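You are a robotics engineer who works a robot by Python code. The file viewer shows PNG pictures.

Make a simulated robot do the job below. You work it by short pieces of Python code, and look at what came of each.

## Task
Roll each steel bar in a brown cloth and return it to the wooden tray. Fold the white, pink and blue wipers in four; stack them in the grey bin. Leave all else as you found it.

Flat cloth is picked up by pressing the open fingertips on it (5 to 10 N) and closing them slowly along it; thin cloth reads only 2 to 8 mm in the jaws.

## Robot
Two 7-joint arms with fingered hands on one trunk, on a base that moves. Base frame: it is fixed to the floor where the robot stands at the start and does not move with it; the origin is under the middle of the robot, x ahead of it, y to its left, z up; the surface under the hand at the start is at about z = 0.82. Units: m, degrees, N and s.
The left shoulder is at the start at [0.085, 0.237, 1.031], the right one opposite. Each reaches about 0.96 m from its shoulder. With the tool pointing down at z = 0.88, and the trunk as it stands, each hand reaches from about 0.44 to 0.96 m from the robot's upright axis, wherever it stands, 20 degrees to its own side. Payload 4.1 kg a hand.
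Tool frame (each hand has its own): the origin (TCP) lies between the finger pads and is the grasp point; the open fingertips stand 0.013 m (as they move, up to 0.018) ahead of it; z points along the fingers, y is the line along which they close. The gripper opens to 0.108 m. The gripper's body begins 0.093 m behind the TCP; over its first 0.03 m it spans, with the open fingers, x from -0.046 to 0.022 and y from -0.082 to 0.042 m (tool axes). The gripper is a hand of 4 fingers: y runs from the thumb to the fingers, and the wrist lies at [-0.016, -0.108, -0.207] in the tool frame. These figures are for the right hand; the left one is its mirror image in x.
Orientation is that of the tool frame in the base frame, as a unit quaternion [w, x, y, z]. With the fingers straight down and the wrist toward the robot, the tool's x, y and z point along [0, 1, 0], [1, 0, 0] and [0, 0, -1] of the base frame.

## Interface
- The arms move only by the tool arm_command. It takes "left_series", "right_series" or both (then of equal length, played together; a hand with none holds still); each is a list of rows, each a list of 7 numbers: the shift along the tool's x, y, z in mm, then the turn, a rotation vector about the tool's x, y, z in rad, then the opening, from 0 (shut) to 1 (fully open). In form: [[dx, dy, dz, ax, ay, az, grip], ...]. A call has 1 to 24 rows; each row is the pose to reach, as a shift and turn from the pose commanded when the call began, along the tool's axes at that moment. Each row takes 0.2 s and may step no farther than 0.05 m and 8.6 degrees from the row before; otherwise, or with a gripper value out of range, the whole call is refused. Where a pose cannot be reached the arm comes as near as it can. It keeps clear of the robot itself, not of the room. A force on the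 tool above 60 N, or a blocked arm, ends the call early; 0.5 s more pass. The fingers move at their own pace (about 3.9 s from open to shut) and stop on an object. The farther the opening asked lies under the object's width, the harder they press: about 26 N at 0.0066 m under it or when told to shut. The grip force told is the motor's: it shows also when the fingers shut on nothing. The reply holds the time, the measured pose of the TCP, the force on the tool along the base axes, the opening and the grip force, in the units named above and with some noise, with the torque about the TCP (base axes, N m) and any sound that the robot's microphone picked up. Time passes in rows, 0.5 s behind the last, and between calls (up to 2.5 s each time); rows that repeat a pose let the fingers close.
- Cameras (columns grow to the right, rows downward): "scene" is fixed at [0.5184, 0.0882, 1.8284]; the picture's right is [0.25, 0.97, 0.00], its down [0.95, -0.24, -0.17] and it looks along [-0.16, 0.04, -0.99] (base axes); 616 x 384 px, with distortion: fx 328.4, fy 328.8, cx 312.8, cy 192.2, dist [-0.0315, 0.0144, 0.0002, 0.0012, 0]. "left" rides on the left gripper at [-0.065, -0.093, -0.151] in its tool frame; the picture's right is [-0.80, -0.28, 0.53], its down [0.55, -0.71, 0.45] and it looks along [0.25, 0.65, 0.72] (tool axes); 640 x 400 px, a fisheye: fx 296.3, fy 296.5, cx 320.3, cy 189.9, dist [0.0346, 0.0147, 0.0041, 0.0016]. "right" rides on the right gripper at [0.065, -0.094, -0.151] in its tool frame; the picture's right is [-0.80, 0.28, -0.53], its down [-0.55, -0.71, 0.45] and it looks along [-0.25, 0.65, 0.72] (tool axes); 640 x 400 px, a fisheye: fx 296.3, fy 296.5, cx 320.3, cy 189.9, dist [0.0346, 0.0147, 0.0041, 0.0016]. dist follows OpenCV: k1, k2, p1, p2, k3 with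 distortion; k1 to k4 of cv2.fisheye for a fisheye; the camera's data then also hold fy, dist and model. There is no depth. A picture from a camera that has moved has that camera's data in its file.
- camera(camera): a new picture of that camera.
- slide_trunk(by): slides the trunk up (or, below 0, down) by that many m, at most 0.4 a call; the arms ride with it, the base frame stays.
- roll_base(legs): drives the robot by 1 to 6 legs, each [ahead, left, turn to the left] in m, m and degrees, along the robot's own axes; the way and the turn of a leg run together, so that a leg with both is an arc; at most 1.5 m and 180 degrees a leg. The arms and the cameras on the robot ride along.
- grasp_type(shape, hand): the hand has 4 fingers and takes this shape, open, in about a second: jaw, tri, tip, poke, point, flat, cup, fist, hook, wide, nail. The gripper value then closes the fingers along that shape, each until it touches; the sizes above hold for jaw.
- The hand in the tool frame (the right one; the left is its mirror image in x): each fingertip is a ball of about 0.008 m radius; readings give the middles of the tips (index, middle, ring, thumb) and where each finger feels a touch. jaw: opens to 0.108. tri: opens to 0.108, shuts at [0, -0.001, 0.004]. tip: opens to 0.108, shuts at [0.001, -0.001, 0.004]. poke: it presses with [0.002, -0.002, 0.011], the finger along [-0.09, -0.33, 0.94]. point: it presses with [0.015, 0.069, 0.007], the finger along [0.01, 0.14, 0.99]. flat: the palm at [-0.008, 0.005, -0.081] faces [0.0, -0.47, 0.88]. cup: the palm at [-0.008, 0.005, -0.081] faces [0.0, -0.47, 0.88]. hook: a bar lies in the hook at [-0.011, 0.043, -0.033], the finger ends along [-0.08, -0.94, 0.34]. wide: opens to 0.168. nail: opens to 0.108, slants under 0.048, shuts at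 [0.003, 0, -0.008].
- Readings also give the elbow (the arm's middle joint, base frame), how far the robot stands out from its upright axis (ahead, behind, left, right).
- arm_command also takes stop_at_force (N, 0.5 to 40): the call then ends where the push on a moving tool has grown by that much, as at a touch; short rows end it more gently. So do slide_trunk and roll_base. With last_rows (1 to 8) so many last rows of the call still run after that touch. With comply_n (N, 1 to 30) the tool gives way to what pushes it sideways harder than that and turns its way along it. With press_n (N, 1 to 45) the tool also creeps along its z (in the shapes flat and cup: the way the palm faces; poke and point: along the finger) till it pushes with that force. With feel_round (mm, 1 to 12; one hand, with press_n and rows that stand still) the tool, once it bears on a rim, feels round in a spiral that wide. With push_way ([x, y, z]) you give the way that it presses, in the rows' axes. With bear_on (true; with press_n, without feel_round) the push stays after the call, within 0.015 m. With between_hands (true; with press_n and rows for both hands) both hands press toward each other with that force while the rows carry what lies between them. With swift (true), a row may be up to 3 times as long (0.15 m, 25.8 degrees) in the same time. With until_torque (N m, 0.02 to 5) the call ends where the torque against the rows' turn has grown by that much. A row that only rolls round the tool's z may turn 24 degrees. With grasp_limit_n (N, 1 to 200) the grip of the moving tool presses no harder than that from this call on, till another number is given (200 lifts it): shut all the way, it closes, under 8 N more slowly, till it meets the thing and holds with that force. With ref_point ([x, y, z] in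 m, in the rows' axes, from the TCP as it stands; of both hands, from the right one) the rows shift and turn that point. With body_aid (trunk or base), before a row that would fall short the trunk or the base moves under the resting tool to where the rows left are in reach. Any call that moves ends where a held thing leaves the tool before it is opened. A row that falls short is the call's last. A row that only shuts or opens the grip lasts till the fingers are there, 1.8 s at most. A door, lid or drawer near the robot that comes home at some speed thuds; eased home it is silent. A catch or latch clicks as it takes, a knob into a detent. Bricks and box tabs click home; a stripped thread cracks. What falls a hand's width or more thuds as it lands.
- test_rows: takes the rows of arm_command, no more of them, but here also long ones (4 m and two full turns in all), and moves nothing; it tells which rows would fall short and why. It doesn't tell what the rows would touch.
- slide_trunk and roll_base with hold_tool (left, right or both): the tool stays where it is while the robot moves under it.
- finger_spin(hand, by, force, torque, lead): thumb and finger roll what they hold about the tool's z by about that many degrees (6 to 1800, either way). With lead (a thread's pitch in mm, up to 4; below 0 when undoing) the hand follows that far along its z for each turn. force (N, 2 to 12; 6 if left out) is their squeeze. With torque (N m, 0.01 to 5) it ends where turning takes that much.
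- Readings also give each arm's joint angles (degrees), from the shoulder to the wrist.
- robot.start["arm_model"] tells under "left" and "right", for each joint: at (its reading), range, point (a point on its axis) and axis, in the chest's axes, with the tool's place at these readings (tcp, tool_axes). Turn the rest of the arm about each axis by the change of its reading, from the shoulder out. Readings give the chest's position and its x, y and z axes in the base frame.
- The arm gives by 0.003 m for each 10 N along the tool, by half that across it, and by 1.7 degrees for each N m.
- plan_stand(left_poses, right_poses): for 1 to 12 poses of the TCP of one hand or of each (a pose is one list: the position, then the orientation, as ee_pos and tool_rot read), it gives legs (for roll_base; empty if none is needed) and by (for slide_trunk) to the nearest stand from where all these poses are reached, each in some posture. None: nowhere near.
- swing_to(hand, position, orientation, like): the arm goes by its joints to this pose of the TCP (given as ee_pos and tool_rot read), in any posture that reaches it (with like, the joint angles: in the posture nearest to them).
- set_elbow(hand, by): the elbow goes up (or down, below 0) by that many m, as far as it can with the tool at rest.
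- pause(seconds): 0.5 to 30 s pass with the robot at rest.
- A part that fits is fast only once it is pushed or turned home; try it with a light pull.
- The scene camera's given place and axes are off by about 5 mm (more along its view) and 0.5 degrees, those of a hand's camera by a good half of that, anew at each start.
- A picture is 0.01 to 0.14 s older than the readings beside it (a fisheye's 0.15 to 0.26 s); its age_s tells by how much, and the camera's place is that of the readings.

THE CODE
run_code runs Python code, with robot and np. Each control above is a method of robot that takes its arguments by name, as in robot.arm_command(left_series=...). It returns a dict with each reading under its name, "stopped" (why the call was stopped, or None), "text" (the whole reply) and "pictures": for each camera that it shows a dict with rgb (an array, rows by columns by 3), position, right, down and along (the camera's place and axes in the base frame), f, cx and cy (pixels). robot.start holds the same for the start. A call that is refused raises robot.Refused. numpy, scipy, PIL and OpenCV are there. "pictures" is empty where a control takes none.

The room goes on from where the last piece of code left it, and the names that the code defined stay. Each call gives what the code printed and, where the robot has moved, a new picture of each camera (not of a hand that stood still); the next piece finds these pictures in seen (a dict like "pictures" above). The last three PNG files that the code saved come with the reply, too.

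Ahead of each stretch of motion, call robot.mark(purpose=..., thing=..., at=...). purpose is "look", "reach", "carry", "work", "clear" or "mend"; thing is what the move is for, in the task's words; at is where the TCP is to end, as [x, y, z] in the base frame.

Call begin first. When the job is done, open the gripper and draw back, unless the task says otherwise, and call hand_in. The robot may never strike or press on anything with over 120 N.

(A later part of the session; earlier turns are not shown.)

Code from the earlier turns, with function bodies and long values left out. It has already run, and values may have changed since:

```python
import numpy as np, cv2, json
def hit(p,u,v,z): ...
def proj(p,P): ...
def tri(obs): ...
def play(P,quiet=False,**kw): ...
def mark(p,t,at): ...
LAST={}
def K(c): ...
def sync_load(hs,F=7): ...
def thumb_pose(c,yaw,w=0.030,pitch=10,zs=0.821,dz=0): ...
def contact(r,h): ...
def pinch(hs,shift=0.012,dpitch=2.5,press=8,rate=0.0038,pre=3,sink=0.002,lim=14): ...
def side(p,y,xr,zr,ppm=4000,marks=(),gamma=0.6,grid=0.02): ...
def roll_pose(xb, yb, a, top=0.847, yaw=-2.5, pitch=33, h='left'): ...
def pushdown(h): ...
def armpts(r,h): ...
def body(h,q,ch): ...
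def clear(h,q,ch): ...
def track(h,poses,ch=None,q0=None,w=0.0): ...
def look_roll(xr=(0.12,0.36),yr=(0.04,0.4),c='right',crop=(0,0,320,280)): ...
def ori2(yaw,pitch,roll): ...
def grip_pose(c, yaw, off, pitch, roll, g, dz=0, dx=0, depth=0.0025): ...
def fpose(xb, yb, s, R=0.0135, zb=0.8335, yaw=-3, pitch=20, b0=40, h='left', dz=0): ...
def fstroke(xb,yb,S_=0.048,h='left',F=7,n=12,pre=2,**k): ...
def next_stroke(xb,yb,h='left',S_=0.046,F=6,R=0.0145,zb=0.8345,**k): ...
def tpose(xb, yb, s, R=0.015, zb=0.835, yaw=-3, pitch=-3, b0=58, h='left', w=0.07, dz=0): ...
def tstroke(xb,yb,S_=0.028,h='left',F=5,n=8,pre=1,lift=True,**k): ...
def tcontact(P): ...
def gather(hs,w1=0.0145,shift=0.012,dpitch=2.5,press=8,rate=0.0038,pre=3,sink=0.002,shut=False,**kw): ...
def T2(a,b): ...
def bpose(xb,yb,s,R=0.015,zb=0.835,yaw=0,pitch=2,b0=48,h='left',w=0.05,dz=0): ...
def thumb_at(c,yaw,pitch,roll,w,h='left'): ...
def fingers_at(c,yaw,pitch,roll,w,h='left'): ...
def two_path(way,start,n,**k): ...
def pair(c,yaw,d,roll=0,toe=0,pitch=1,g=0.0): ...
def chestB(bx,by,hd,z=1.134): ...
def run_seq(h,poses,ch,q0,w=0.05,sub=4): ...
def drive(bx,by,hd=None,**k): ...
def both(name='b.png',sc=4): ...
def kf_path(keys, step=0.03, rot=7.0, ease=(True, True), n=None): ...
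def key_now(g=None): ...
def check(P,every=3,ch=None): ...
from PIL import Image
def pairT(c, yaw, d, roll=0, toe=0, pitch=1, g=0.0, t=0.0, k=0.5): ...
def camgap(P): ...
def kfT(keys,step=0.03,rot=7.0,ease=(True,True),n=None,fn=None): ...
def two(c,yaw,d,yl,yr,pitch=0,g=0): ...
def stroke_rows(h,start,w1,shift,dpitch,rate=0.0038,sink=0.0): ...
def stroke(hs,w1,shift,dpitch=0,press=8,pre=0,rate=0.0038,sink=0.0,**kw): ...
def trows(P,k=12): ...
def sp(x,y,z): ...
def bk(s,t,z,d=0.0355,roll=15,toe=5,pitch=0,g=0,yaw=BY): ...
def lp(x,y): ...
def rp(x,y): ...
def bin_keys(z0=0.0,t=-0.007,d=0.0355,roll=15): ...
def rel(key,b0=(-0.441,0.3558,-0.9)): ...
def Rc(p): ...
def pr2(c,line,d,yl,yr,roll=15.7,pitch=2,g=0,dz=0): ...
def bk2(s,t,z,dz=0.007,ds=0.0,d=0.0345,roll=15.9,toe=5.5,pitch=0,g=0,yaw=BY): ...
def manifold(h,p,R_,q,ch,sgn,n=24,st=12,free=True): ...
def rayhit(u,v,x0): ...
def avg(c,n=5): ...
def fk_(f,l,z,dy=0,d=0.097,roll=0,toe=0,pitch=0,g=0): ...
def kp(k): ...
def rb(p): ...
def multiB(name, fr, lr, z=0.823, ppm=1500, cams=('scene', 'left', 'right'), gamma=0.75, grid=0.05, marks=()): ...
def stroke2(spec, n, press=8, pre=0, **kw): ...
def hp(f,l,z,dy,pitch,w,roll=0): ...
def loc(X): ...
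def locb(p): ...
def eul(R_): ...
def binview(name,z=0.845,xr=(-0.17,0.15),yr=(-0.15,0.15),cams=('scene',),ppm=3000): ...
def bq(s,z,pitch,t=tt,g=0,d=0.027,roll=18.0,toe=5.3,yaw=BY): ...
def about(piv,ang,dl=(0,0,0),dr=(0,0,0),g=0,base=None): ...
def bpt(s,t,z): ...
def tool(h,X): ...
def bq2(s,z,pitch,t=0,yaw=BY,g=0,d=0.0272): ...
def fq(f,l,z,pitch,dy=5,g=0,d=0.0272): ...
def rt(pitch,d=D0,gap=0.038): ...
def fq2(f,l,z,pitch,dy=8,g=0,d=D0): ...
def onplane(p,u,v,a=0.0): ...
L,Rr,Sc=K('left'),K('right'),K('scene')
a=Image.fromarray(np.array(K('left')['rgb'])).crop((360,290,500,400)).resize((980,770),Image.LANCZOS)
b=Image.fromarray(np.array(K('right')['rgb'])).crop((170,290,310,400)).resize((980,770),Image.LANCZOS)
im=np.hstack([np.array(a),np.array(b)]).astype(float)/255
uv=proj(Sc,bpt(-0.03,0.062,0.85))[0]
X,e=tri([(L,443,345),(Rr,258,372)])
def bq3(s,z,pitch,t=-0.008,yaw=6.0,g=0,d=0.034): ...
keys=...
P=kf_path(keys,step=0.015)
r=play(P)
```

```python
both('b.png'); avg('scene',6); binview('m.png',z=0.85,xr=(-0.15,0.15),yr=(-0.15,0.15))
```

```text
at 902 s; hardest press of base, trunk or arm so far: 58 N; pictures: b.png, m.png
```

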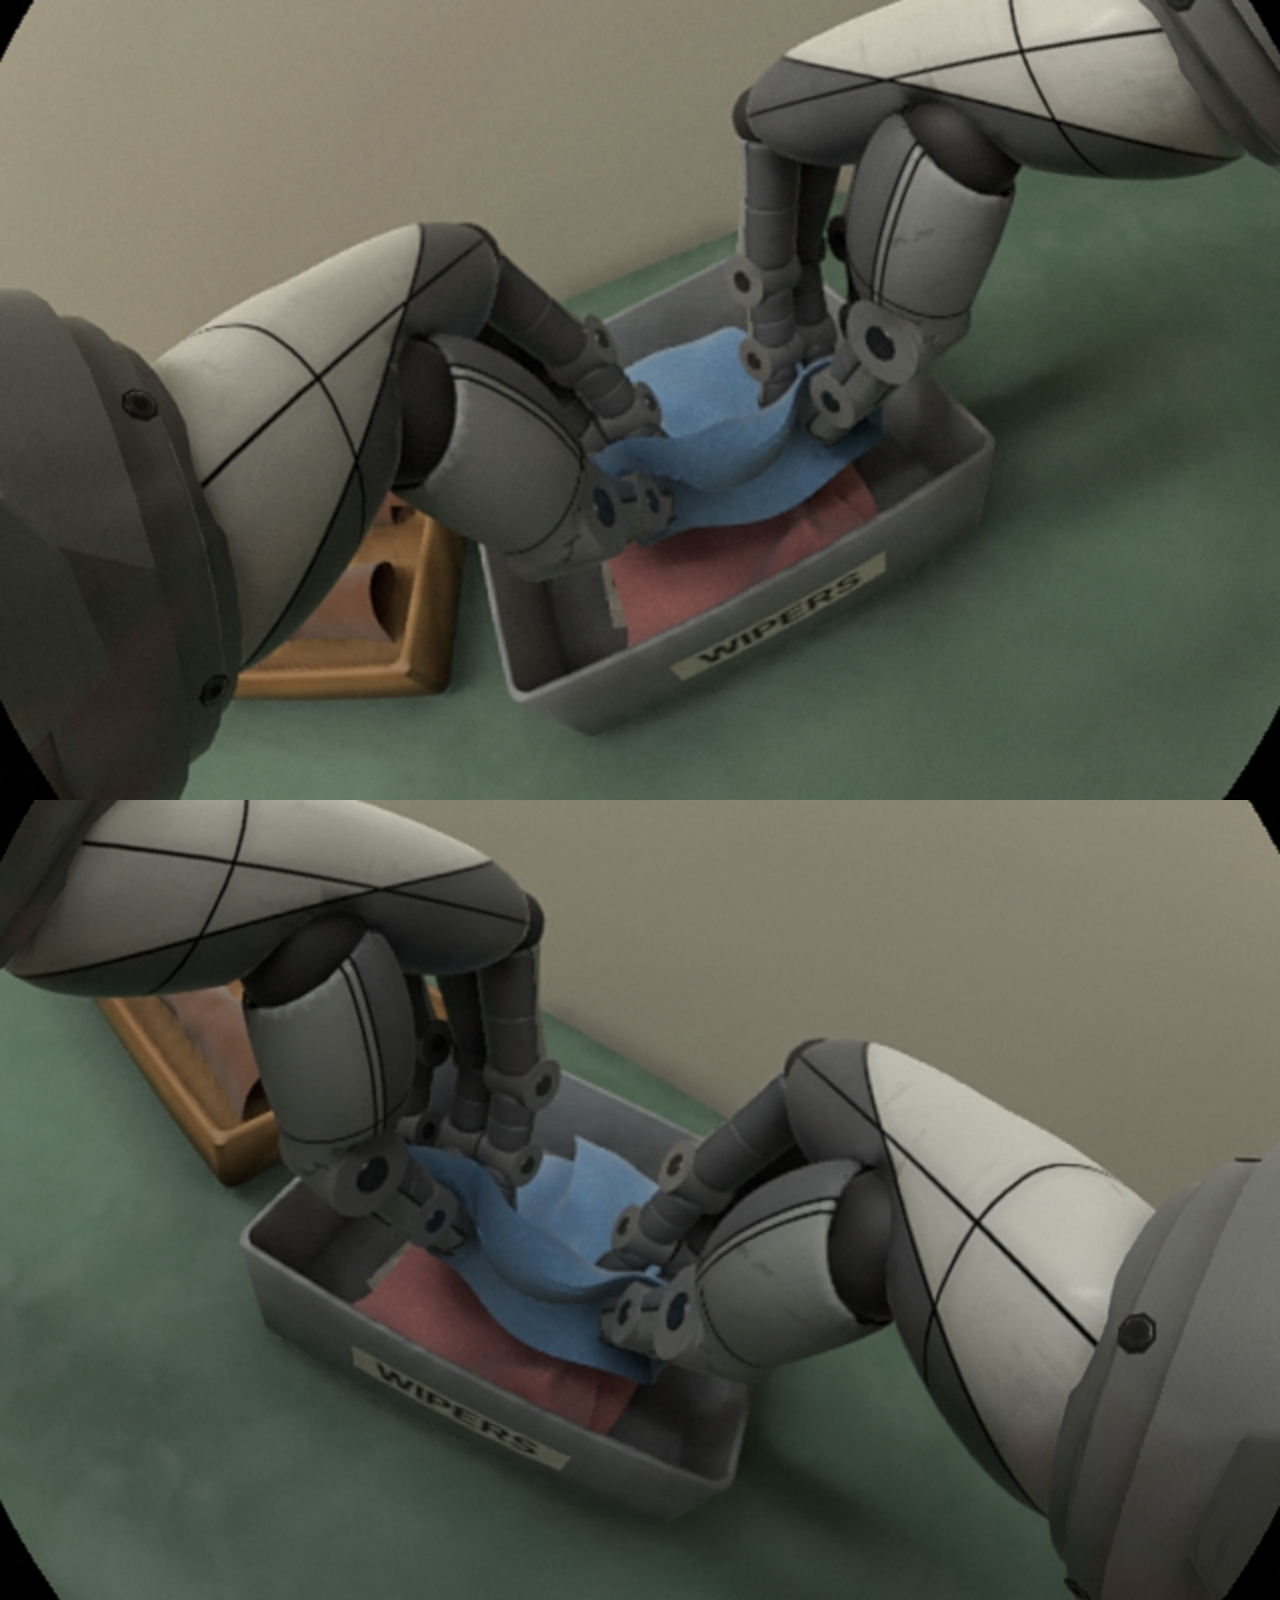

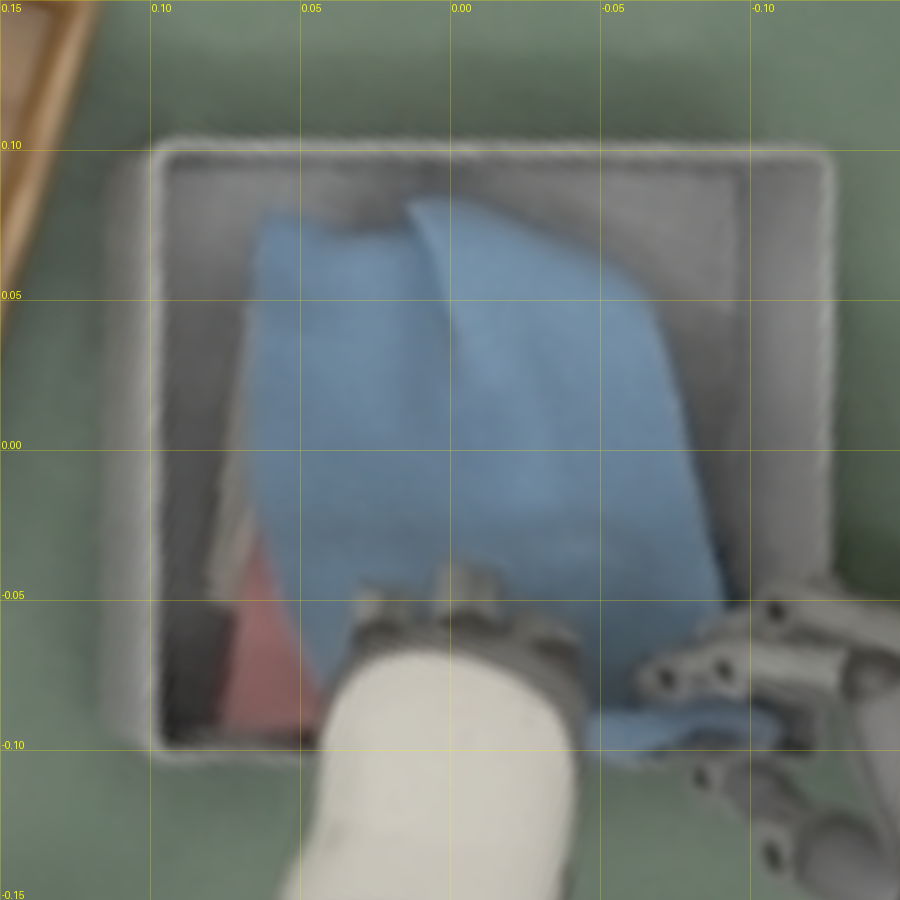

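```python
keys=[key_now(0),bq3(-0.098,0.938,5,yaw=5),bq3(-0.092,0.924,0,yaw=4),bq3(-0.062,0.922,-8,yaw=3),bq3(-0.028,0.907,-16,yaw=2),bq3(-0.004,0.884,-22,yaw=1.5)]
P=kf_path(keys,step=0.012,rot=5); print(len(P['left']),camgap(P)); check(P,every=2); trows(P)
```

```text
14 0.03792301261146441
left err 0.0000 margin [(24, 5), (25, 5), (29, 5), (32, 5), (35, 5), (38, 5), (39, 5), (40, 5)] clear 0.068 [ 75.  29. -61.  75.  75. -75.  53.]
right err 0.0000 margin [(26, 7), (28, 7), (28, 7), (32, 7), (33, 6), (25, 6), (21, 6), (21, 6)] clear 0.138 [  83.   39.  -81.   56.  -79.   62. -151.]
every row is in reach
left fingertips at the last pose, as now bent (base frame): [[0.538, -0.229, 0.88], [0.538, -0.211, 0.877], [0.536, -0.192, 0.877], [0.526, -0.219, 0.886]]
right fingertips at the last pose, as now bent (base frame): [[0.538, -0.273, 0.879], [0.541, -0.292, 0.874], [0.538, -0.312, 0.877], [0.527, -0.285, 0.883]]
at 902 s; hardest press of base, trunk or arm so far: 58 N; pictures: scene
```

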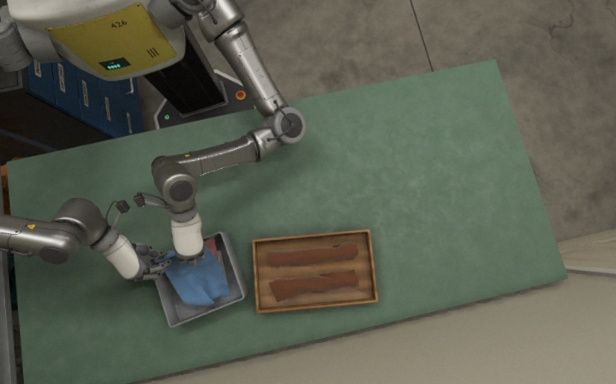

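```python
mark('work','blue wiper',P['right'][-1][0])
r=play(P)
for h in ('left','right'): print(h,r[h+'_fingertips'],locb(np.array(r[h+'_ee_pos'])))
```

```text
t 905.2 stopped: None | base [-0.2062, -0.2585, 3.3] chest z 1.1296
  left [0.5323, -0.2177, 0.8837] yaw/pitch/roll [ -4.3 -22.2 -15.1] F [2.1, 3.3, -0.9] T [-0.91, 0.04, -0.19] w 0.0052 gf 13.9 elb [0.231, 0.038, 1.014] q [66.1, 20.0, -40.9, 73.5, 58.6, -88.0, 46.6]
  right [0.5343, -0.285, 0.8837] yaw/pitch/roll [  7.1 -22.2  15.1] F [-1.0, 1.8, -1.6] T [0.09, -0.15, 0.05] w 0.0 gf 9.6 elb [0.273, -0.578, 1.185] q [90.6, 39.5, -98.9, 57.8, -63.1, 53.1, -153.2]
  * left joints allow a turn about the tool's z of [60.0, -20.0]
  * right joints allow a turn about the tool's z of [70.0, -10.0]
  * hardest press of base, trunk or arm so far 58 N
  * stops so far 1
left [[-0.0086, 0.0089, 0.0029], [0.0085, 0.0067, 0.0026], [0.0276, 0.0014, -0.0009], [-0.0021, -0.0057, 0.0014]] [-0.001  0.026  0.884]
right [[0.0102, 0.0082, 0.0051], [-0.0096, 0.0069, 0.0049], [-0.0274, 0.0, -0.0006], [0.001, -0.0072, 0.0038]] [-0.008 -0.041  0.884]
at 905 s; hardest press of base, trunk or arm so far: 58 N; pictures: scene, right, left
```

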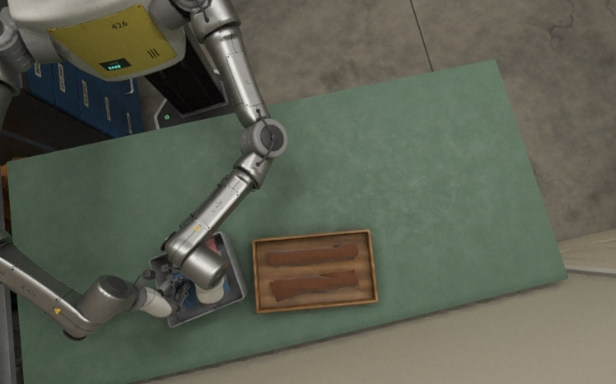

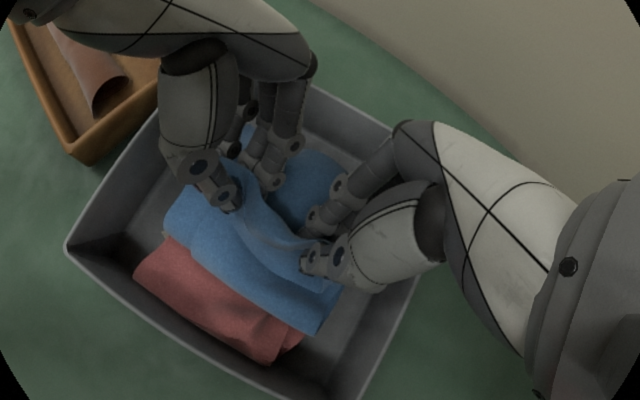

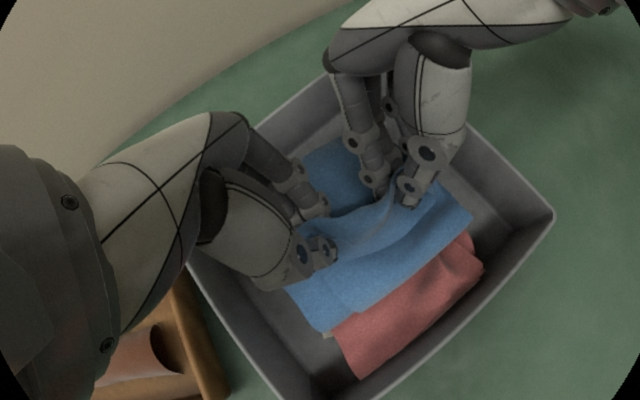

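```python
both('b.png'); avg('scene',6); binview('m.png',z=0.855,xr=(-0.13,0.13),yr=(-0.13,0.13),cams=('scene','left','right'),ppm=2300)
```

```text
at 905 s; hardest press of base, trunk or arm so far: 58 N; pictures: b.png, m.png
```

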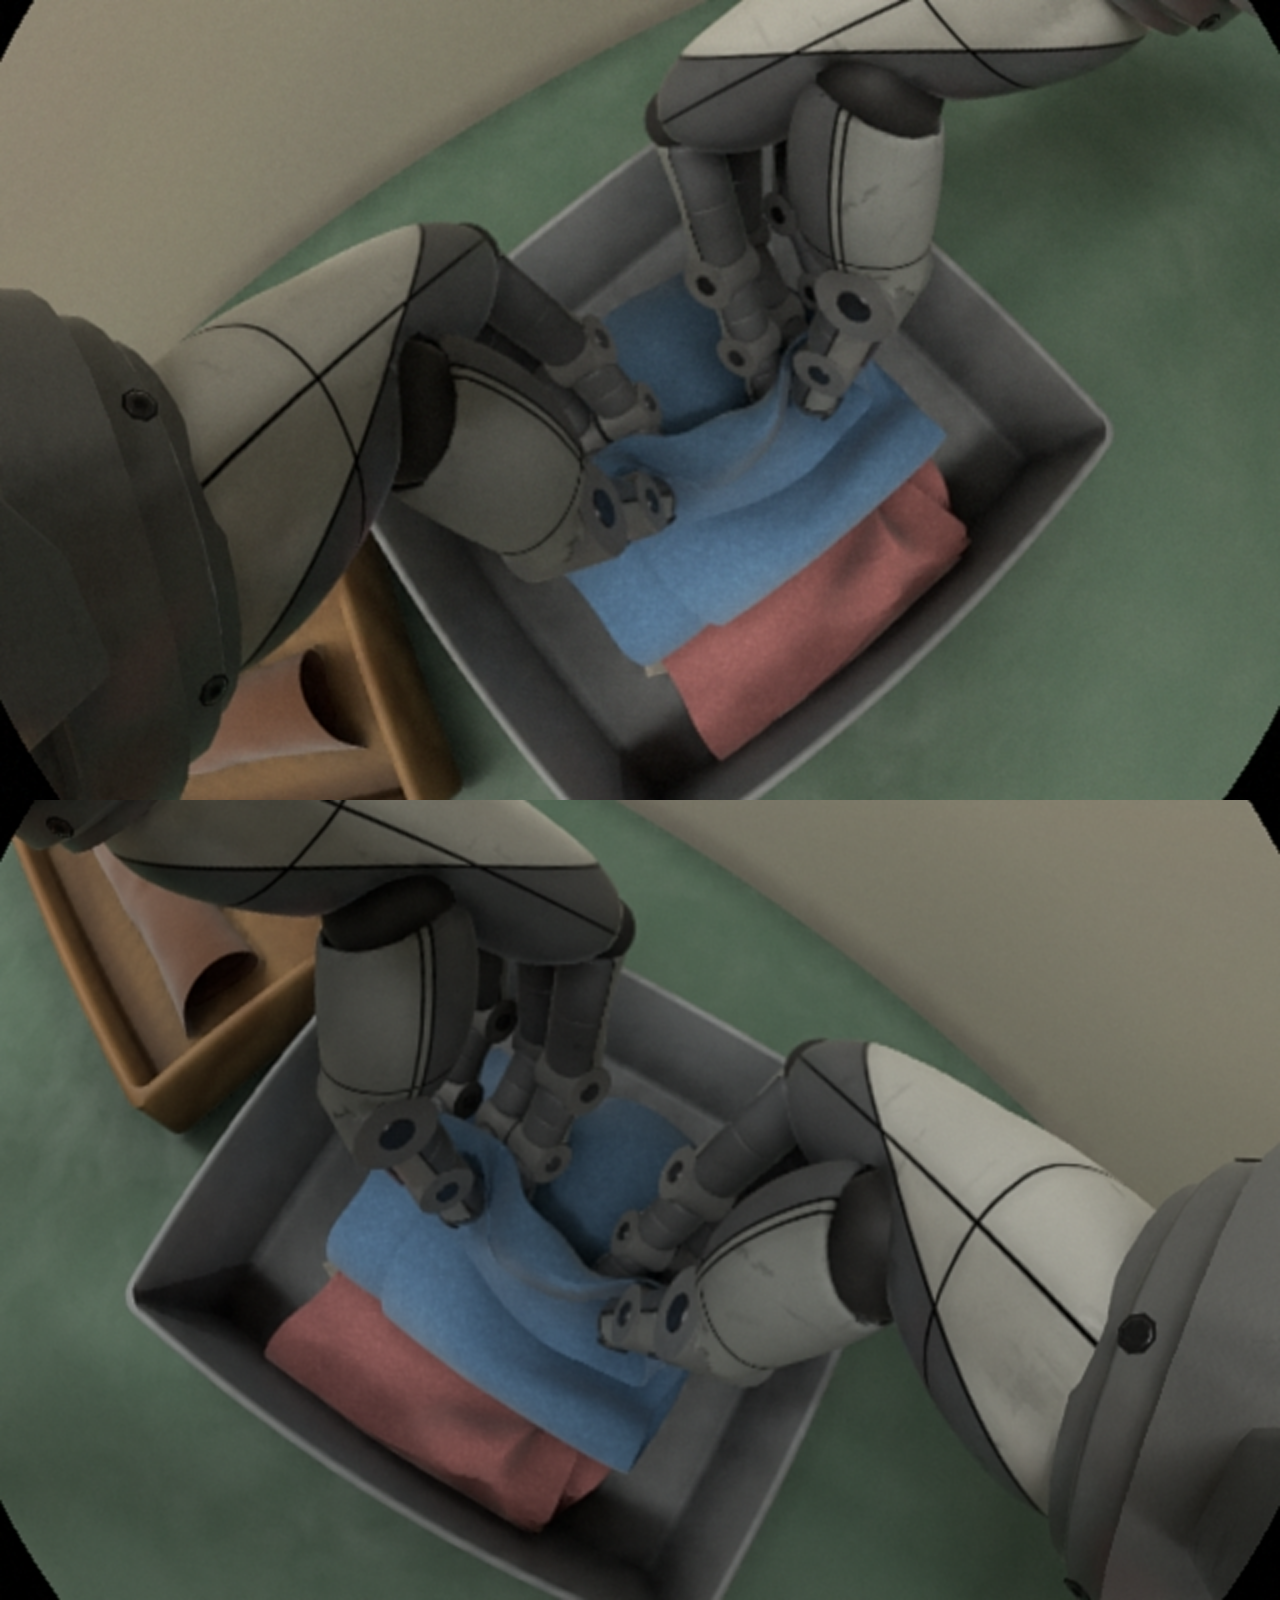

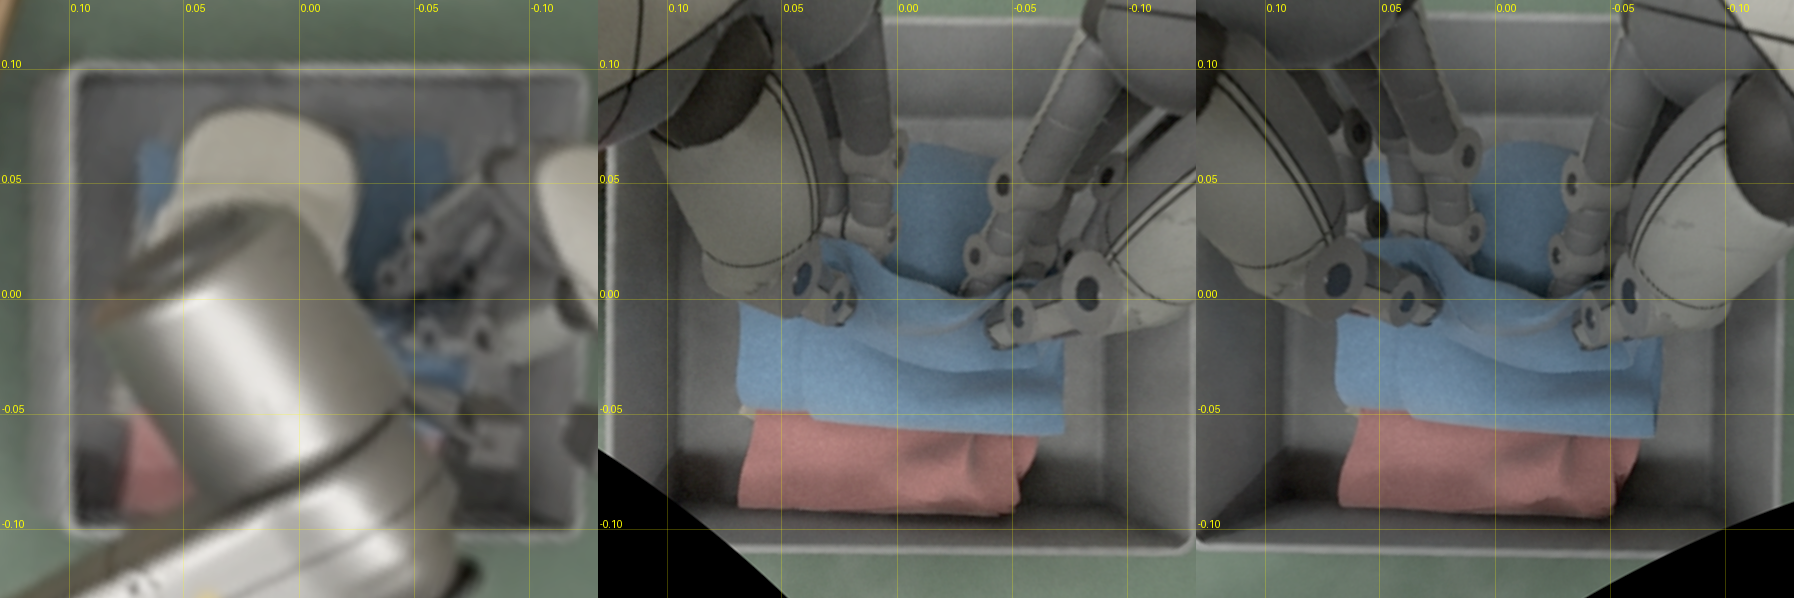

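```python
keys=[key_now(0),bq3(-0.025,0.915,-14,yaw=3),bq3(-0.06,0.952,-3,yaw=5),bq3(-0.088,0.967,5,yaw=6),bq3(-0.102,0.963,6,yaw=6)]
P=kf_path(keys,step=0.016,rot=6); print(len(P['left']),camgap(P)); check(P,every=3)
mark('mend','blue wiper',P['right'][-1][0])
r=play(P)
```

```text
11 0.03817235806971064
left err 0.0000 margin [(28, 5), (29, 5), (26, 5), (23, 3)] clear 0.124 [ 64.  36. -57. 121.  36. -88.  89.]
right err 0.0000 margin [(24, 6), (32, 7), (30, 7), (31, 7)] clear 0.15 [  99.   60.  -93.  106. -114.   44.  -99.]
t 908.0 stopped: None | base [-0.2062, -0.2585, 3.3] chest z 1.1298
  left [0.4328, -0.2316, 0.963] yaw/pitch/roll [  0.2   5.9 -15.1] F [0.9, 1.9, 0.6] T [-0.41, 0.12, -0.23] w 0.0048 gf 14.2 elb [0.191, 0.097, 0.96] q [55.1, 26.5, -45.0, 118.9, 28.7, -96.7, 76.6]
  right [0.44, -0.2987, 0.9631] yaw/pitch/roll [11.8  6.1 15.3] F [-0.2, 1.2, -0.6] T [0.14, -0.14, 0.0] w 0.0 gf 6.2 elb [0.206, -0.651, 1.32] q [110.7, 57.0, -109.7, 106.1, -114.2, 34.6, -90.9]
  * left joints allow a turn about the tool's z of [250.0, -50.0]
  * right joints allow a turn about the tool's z of [360.0, -20.0]
  * hardest press of base, trunk or arm so far 58 N
  * stops so far 1
at 908 s; hardest press of base, trunk or arm so far: 58 N; pictures: scene, right, left
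```

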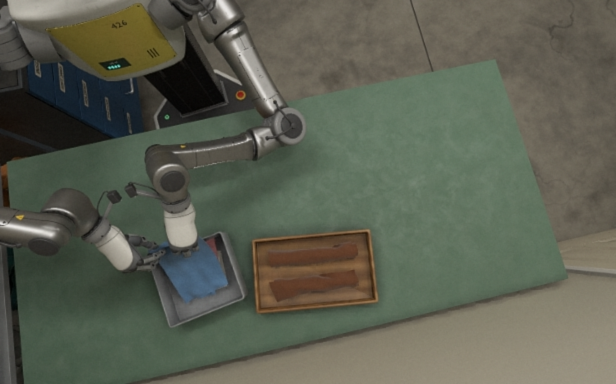

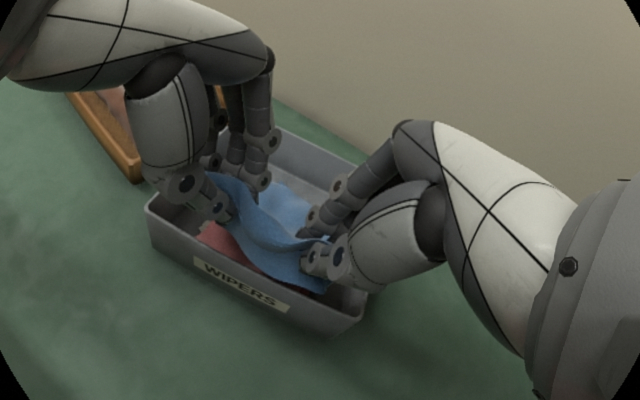

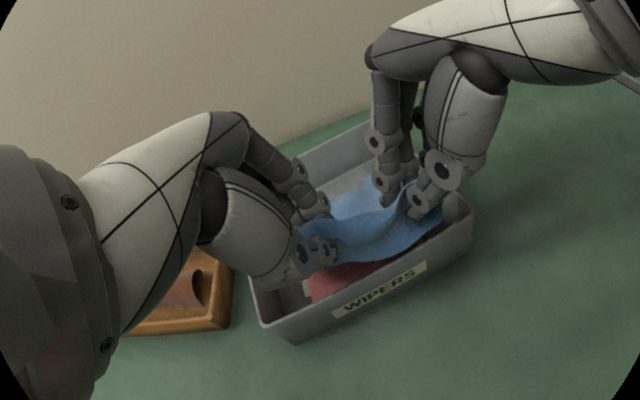

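```python
both('b.png'); avg('scene',6); binview('m.png',z=0.85,xr=(-0.15,0.15),yr=(-0.15,0.15))
```

```text
at 908 s; hardest press of base, trunk or arm so far: 58 N; pictures: b.png, m.png
```

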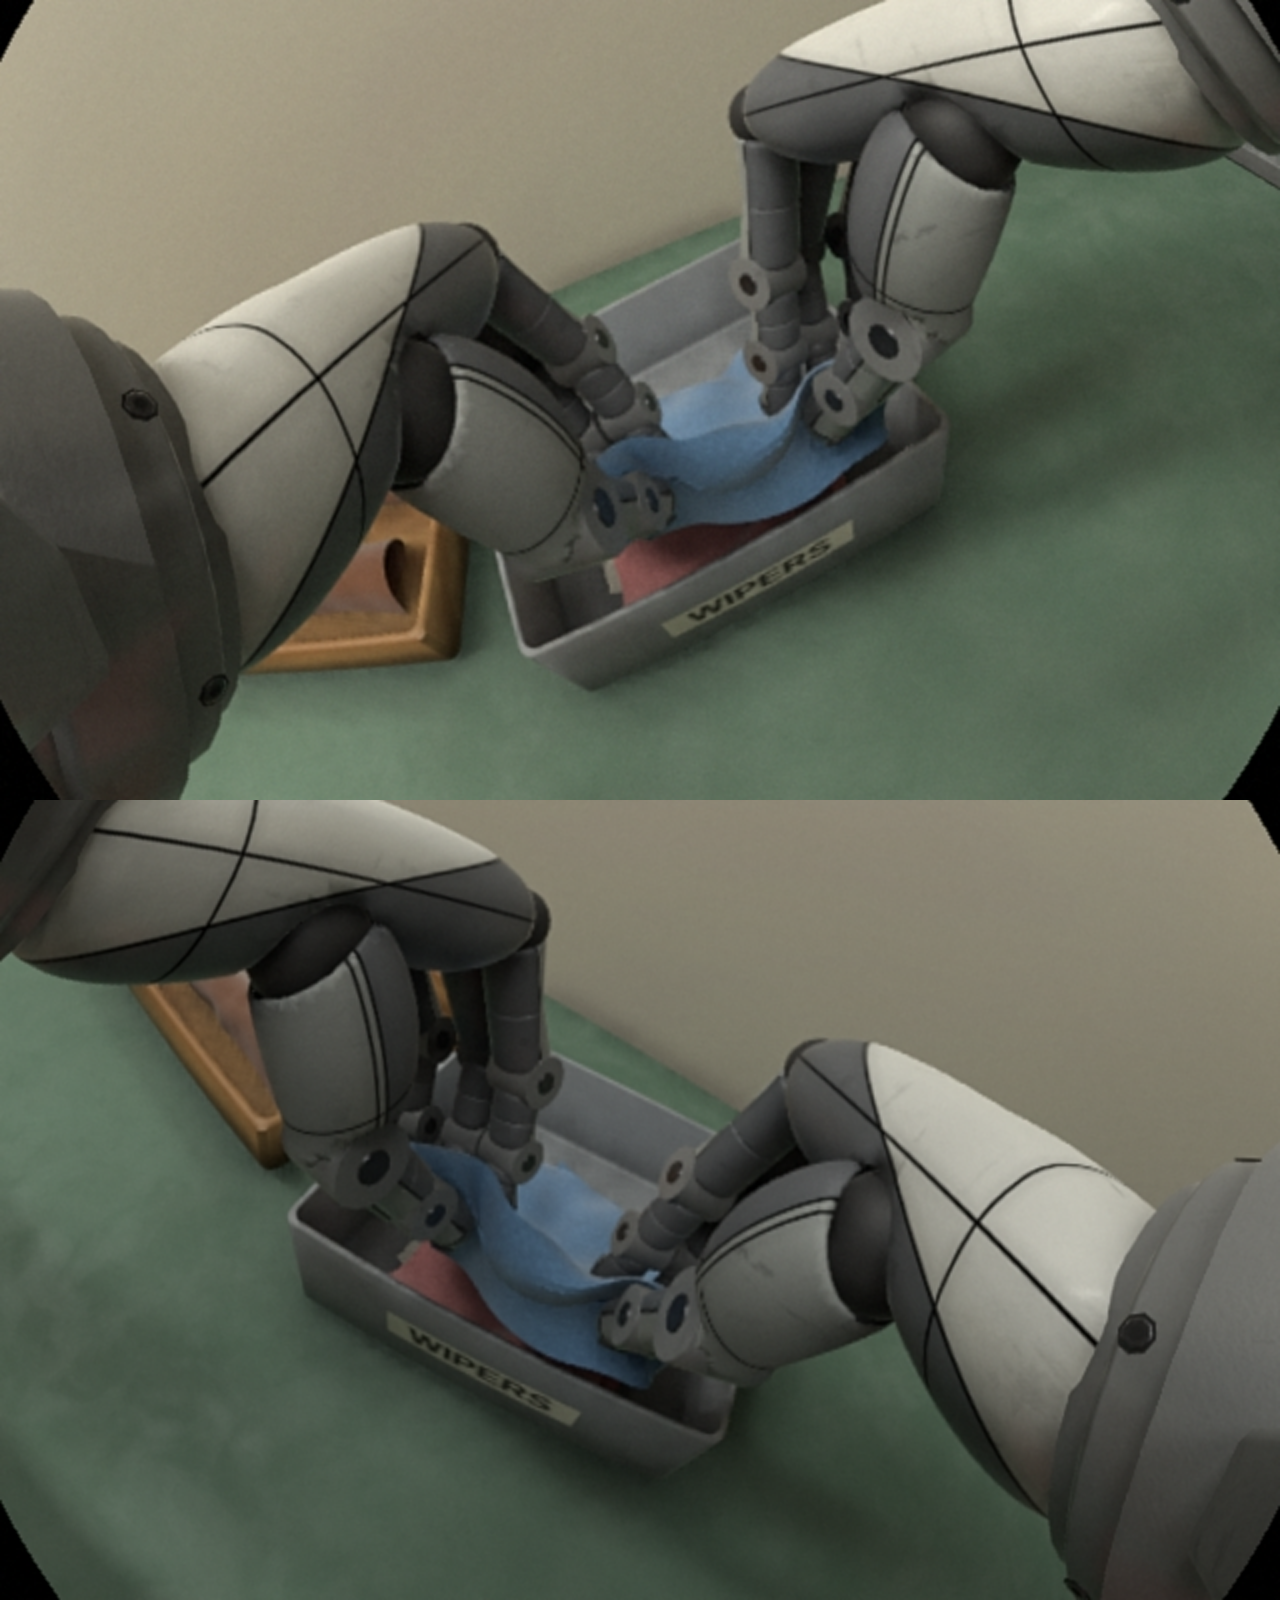

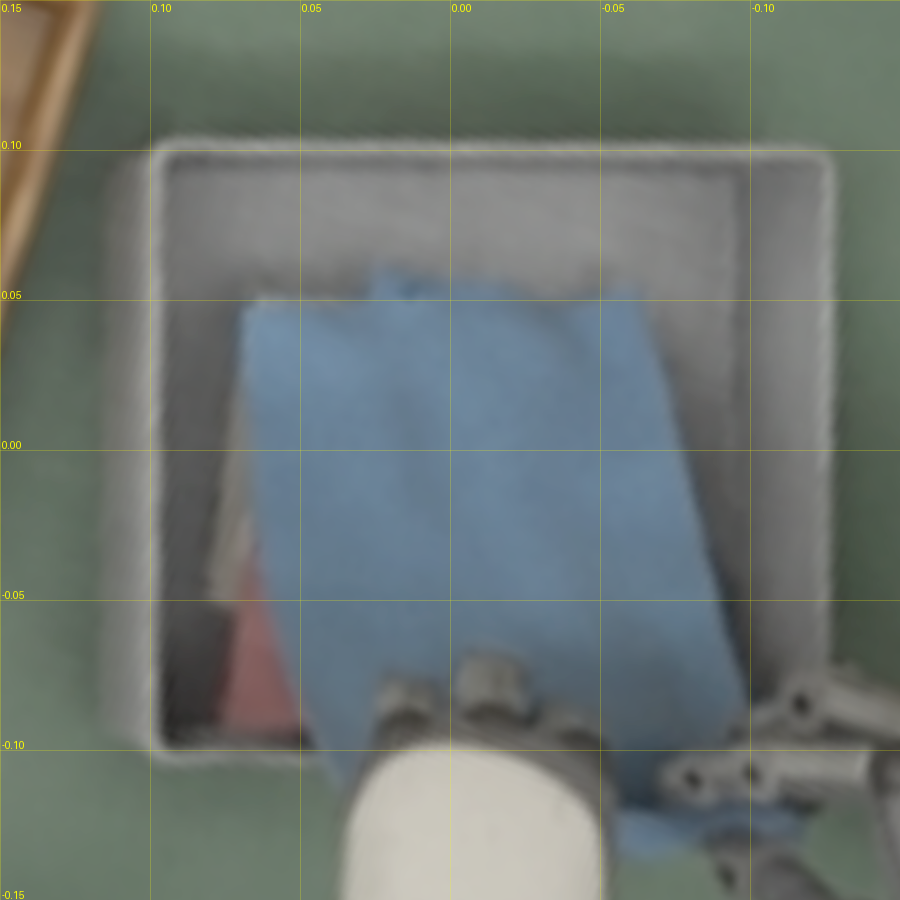

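```python
avg('scene',16)
binview('m.png',z=0.845,xr=(-0.02,0.10),yr=(-0.09,0.10),ppm=7000)
Sc=K('scene')
print('table corners',[hit(Sc,u,v,0.82).round(3) for u,v in ((495,61),(8,162),(566,277))])
```

```text
table corners [array([0.089, 0.842, 0.82 ]), array([ 0.039, -0.779,  0.82 ]), array([0.813, 0.82 , 0.82 ])]
at 908 s; hardest press of base, trunk or arm so far: 58 N; pictures: m.png
```

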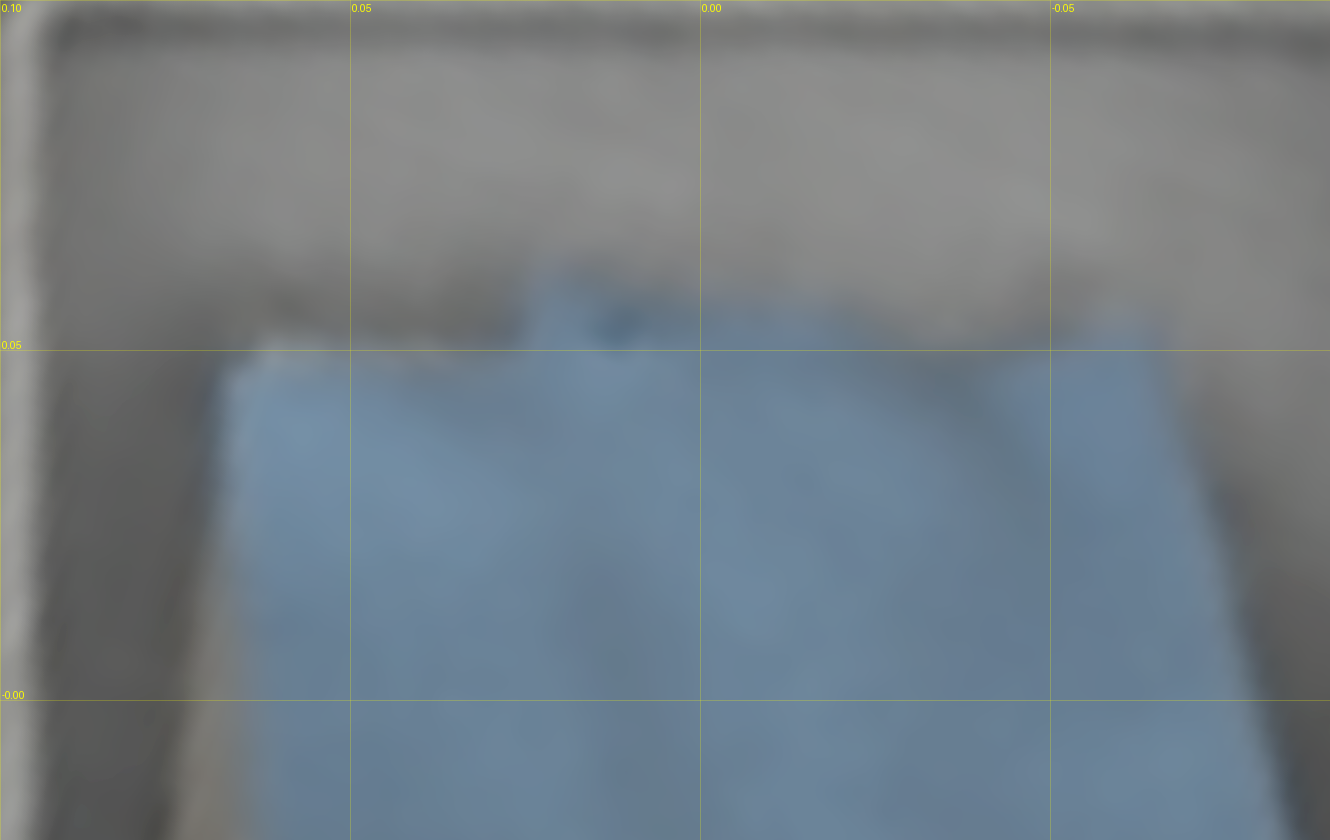

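```python
import inspect
both('b.png')
avg('scene',6)
binview('bv.png',z=0.85)
im=Image.fromarray(np.array(LAST['scene']['rgb'])).resize((1232,768),Image.LANCZOS); im.save('sc.png')
print(robot.start.keys())
```

```text
dict_keys(['stopped', 'text', 't', 'left_ee_pos', 'left_tool_rot', 'left_contact_force', 'left_torque', 'left_gripper_width', 'left_gripper_force', 'left_shape', 'left_fingertips', 'left_joint angles', 'left_elbow', 'right_ee_pos', 'right_tool_rot', 'right_contact_force', 'right_torque', 'right_gripper_width', 'right_gripper_force', 'right_shape', 'right_fingertips', 'right_joint angles', 'right_elbow', 'trunk travel left (down, up)', 'robot x, y, heading', 'stands out', 'chest position', 'chest axes', 'pictures', 'arm_model'])
at 908 s; hardest press of base, trunk or arm so far: 58 N; pictures: b.png, bv.png, sc.png
```

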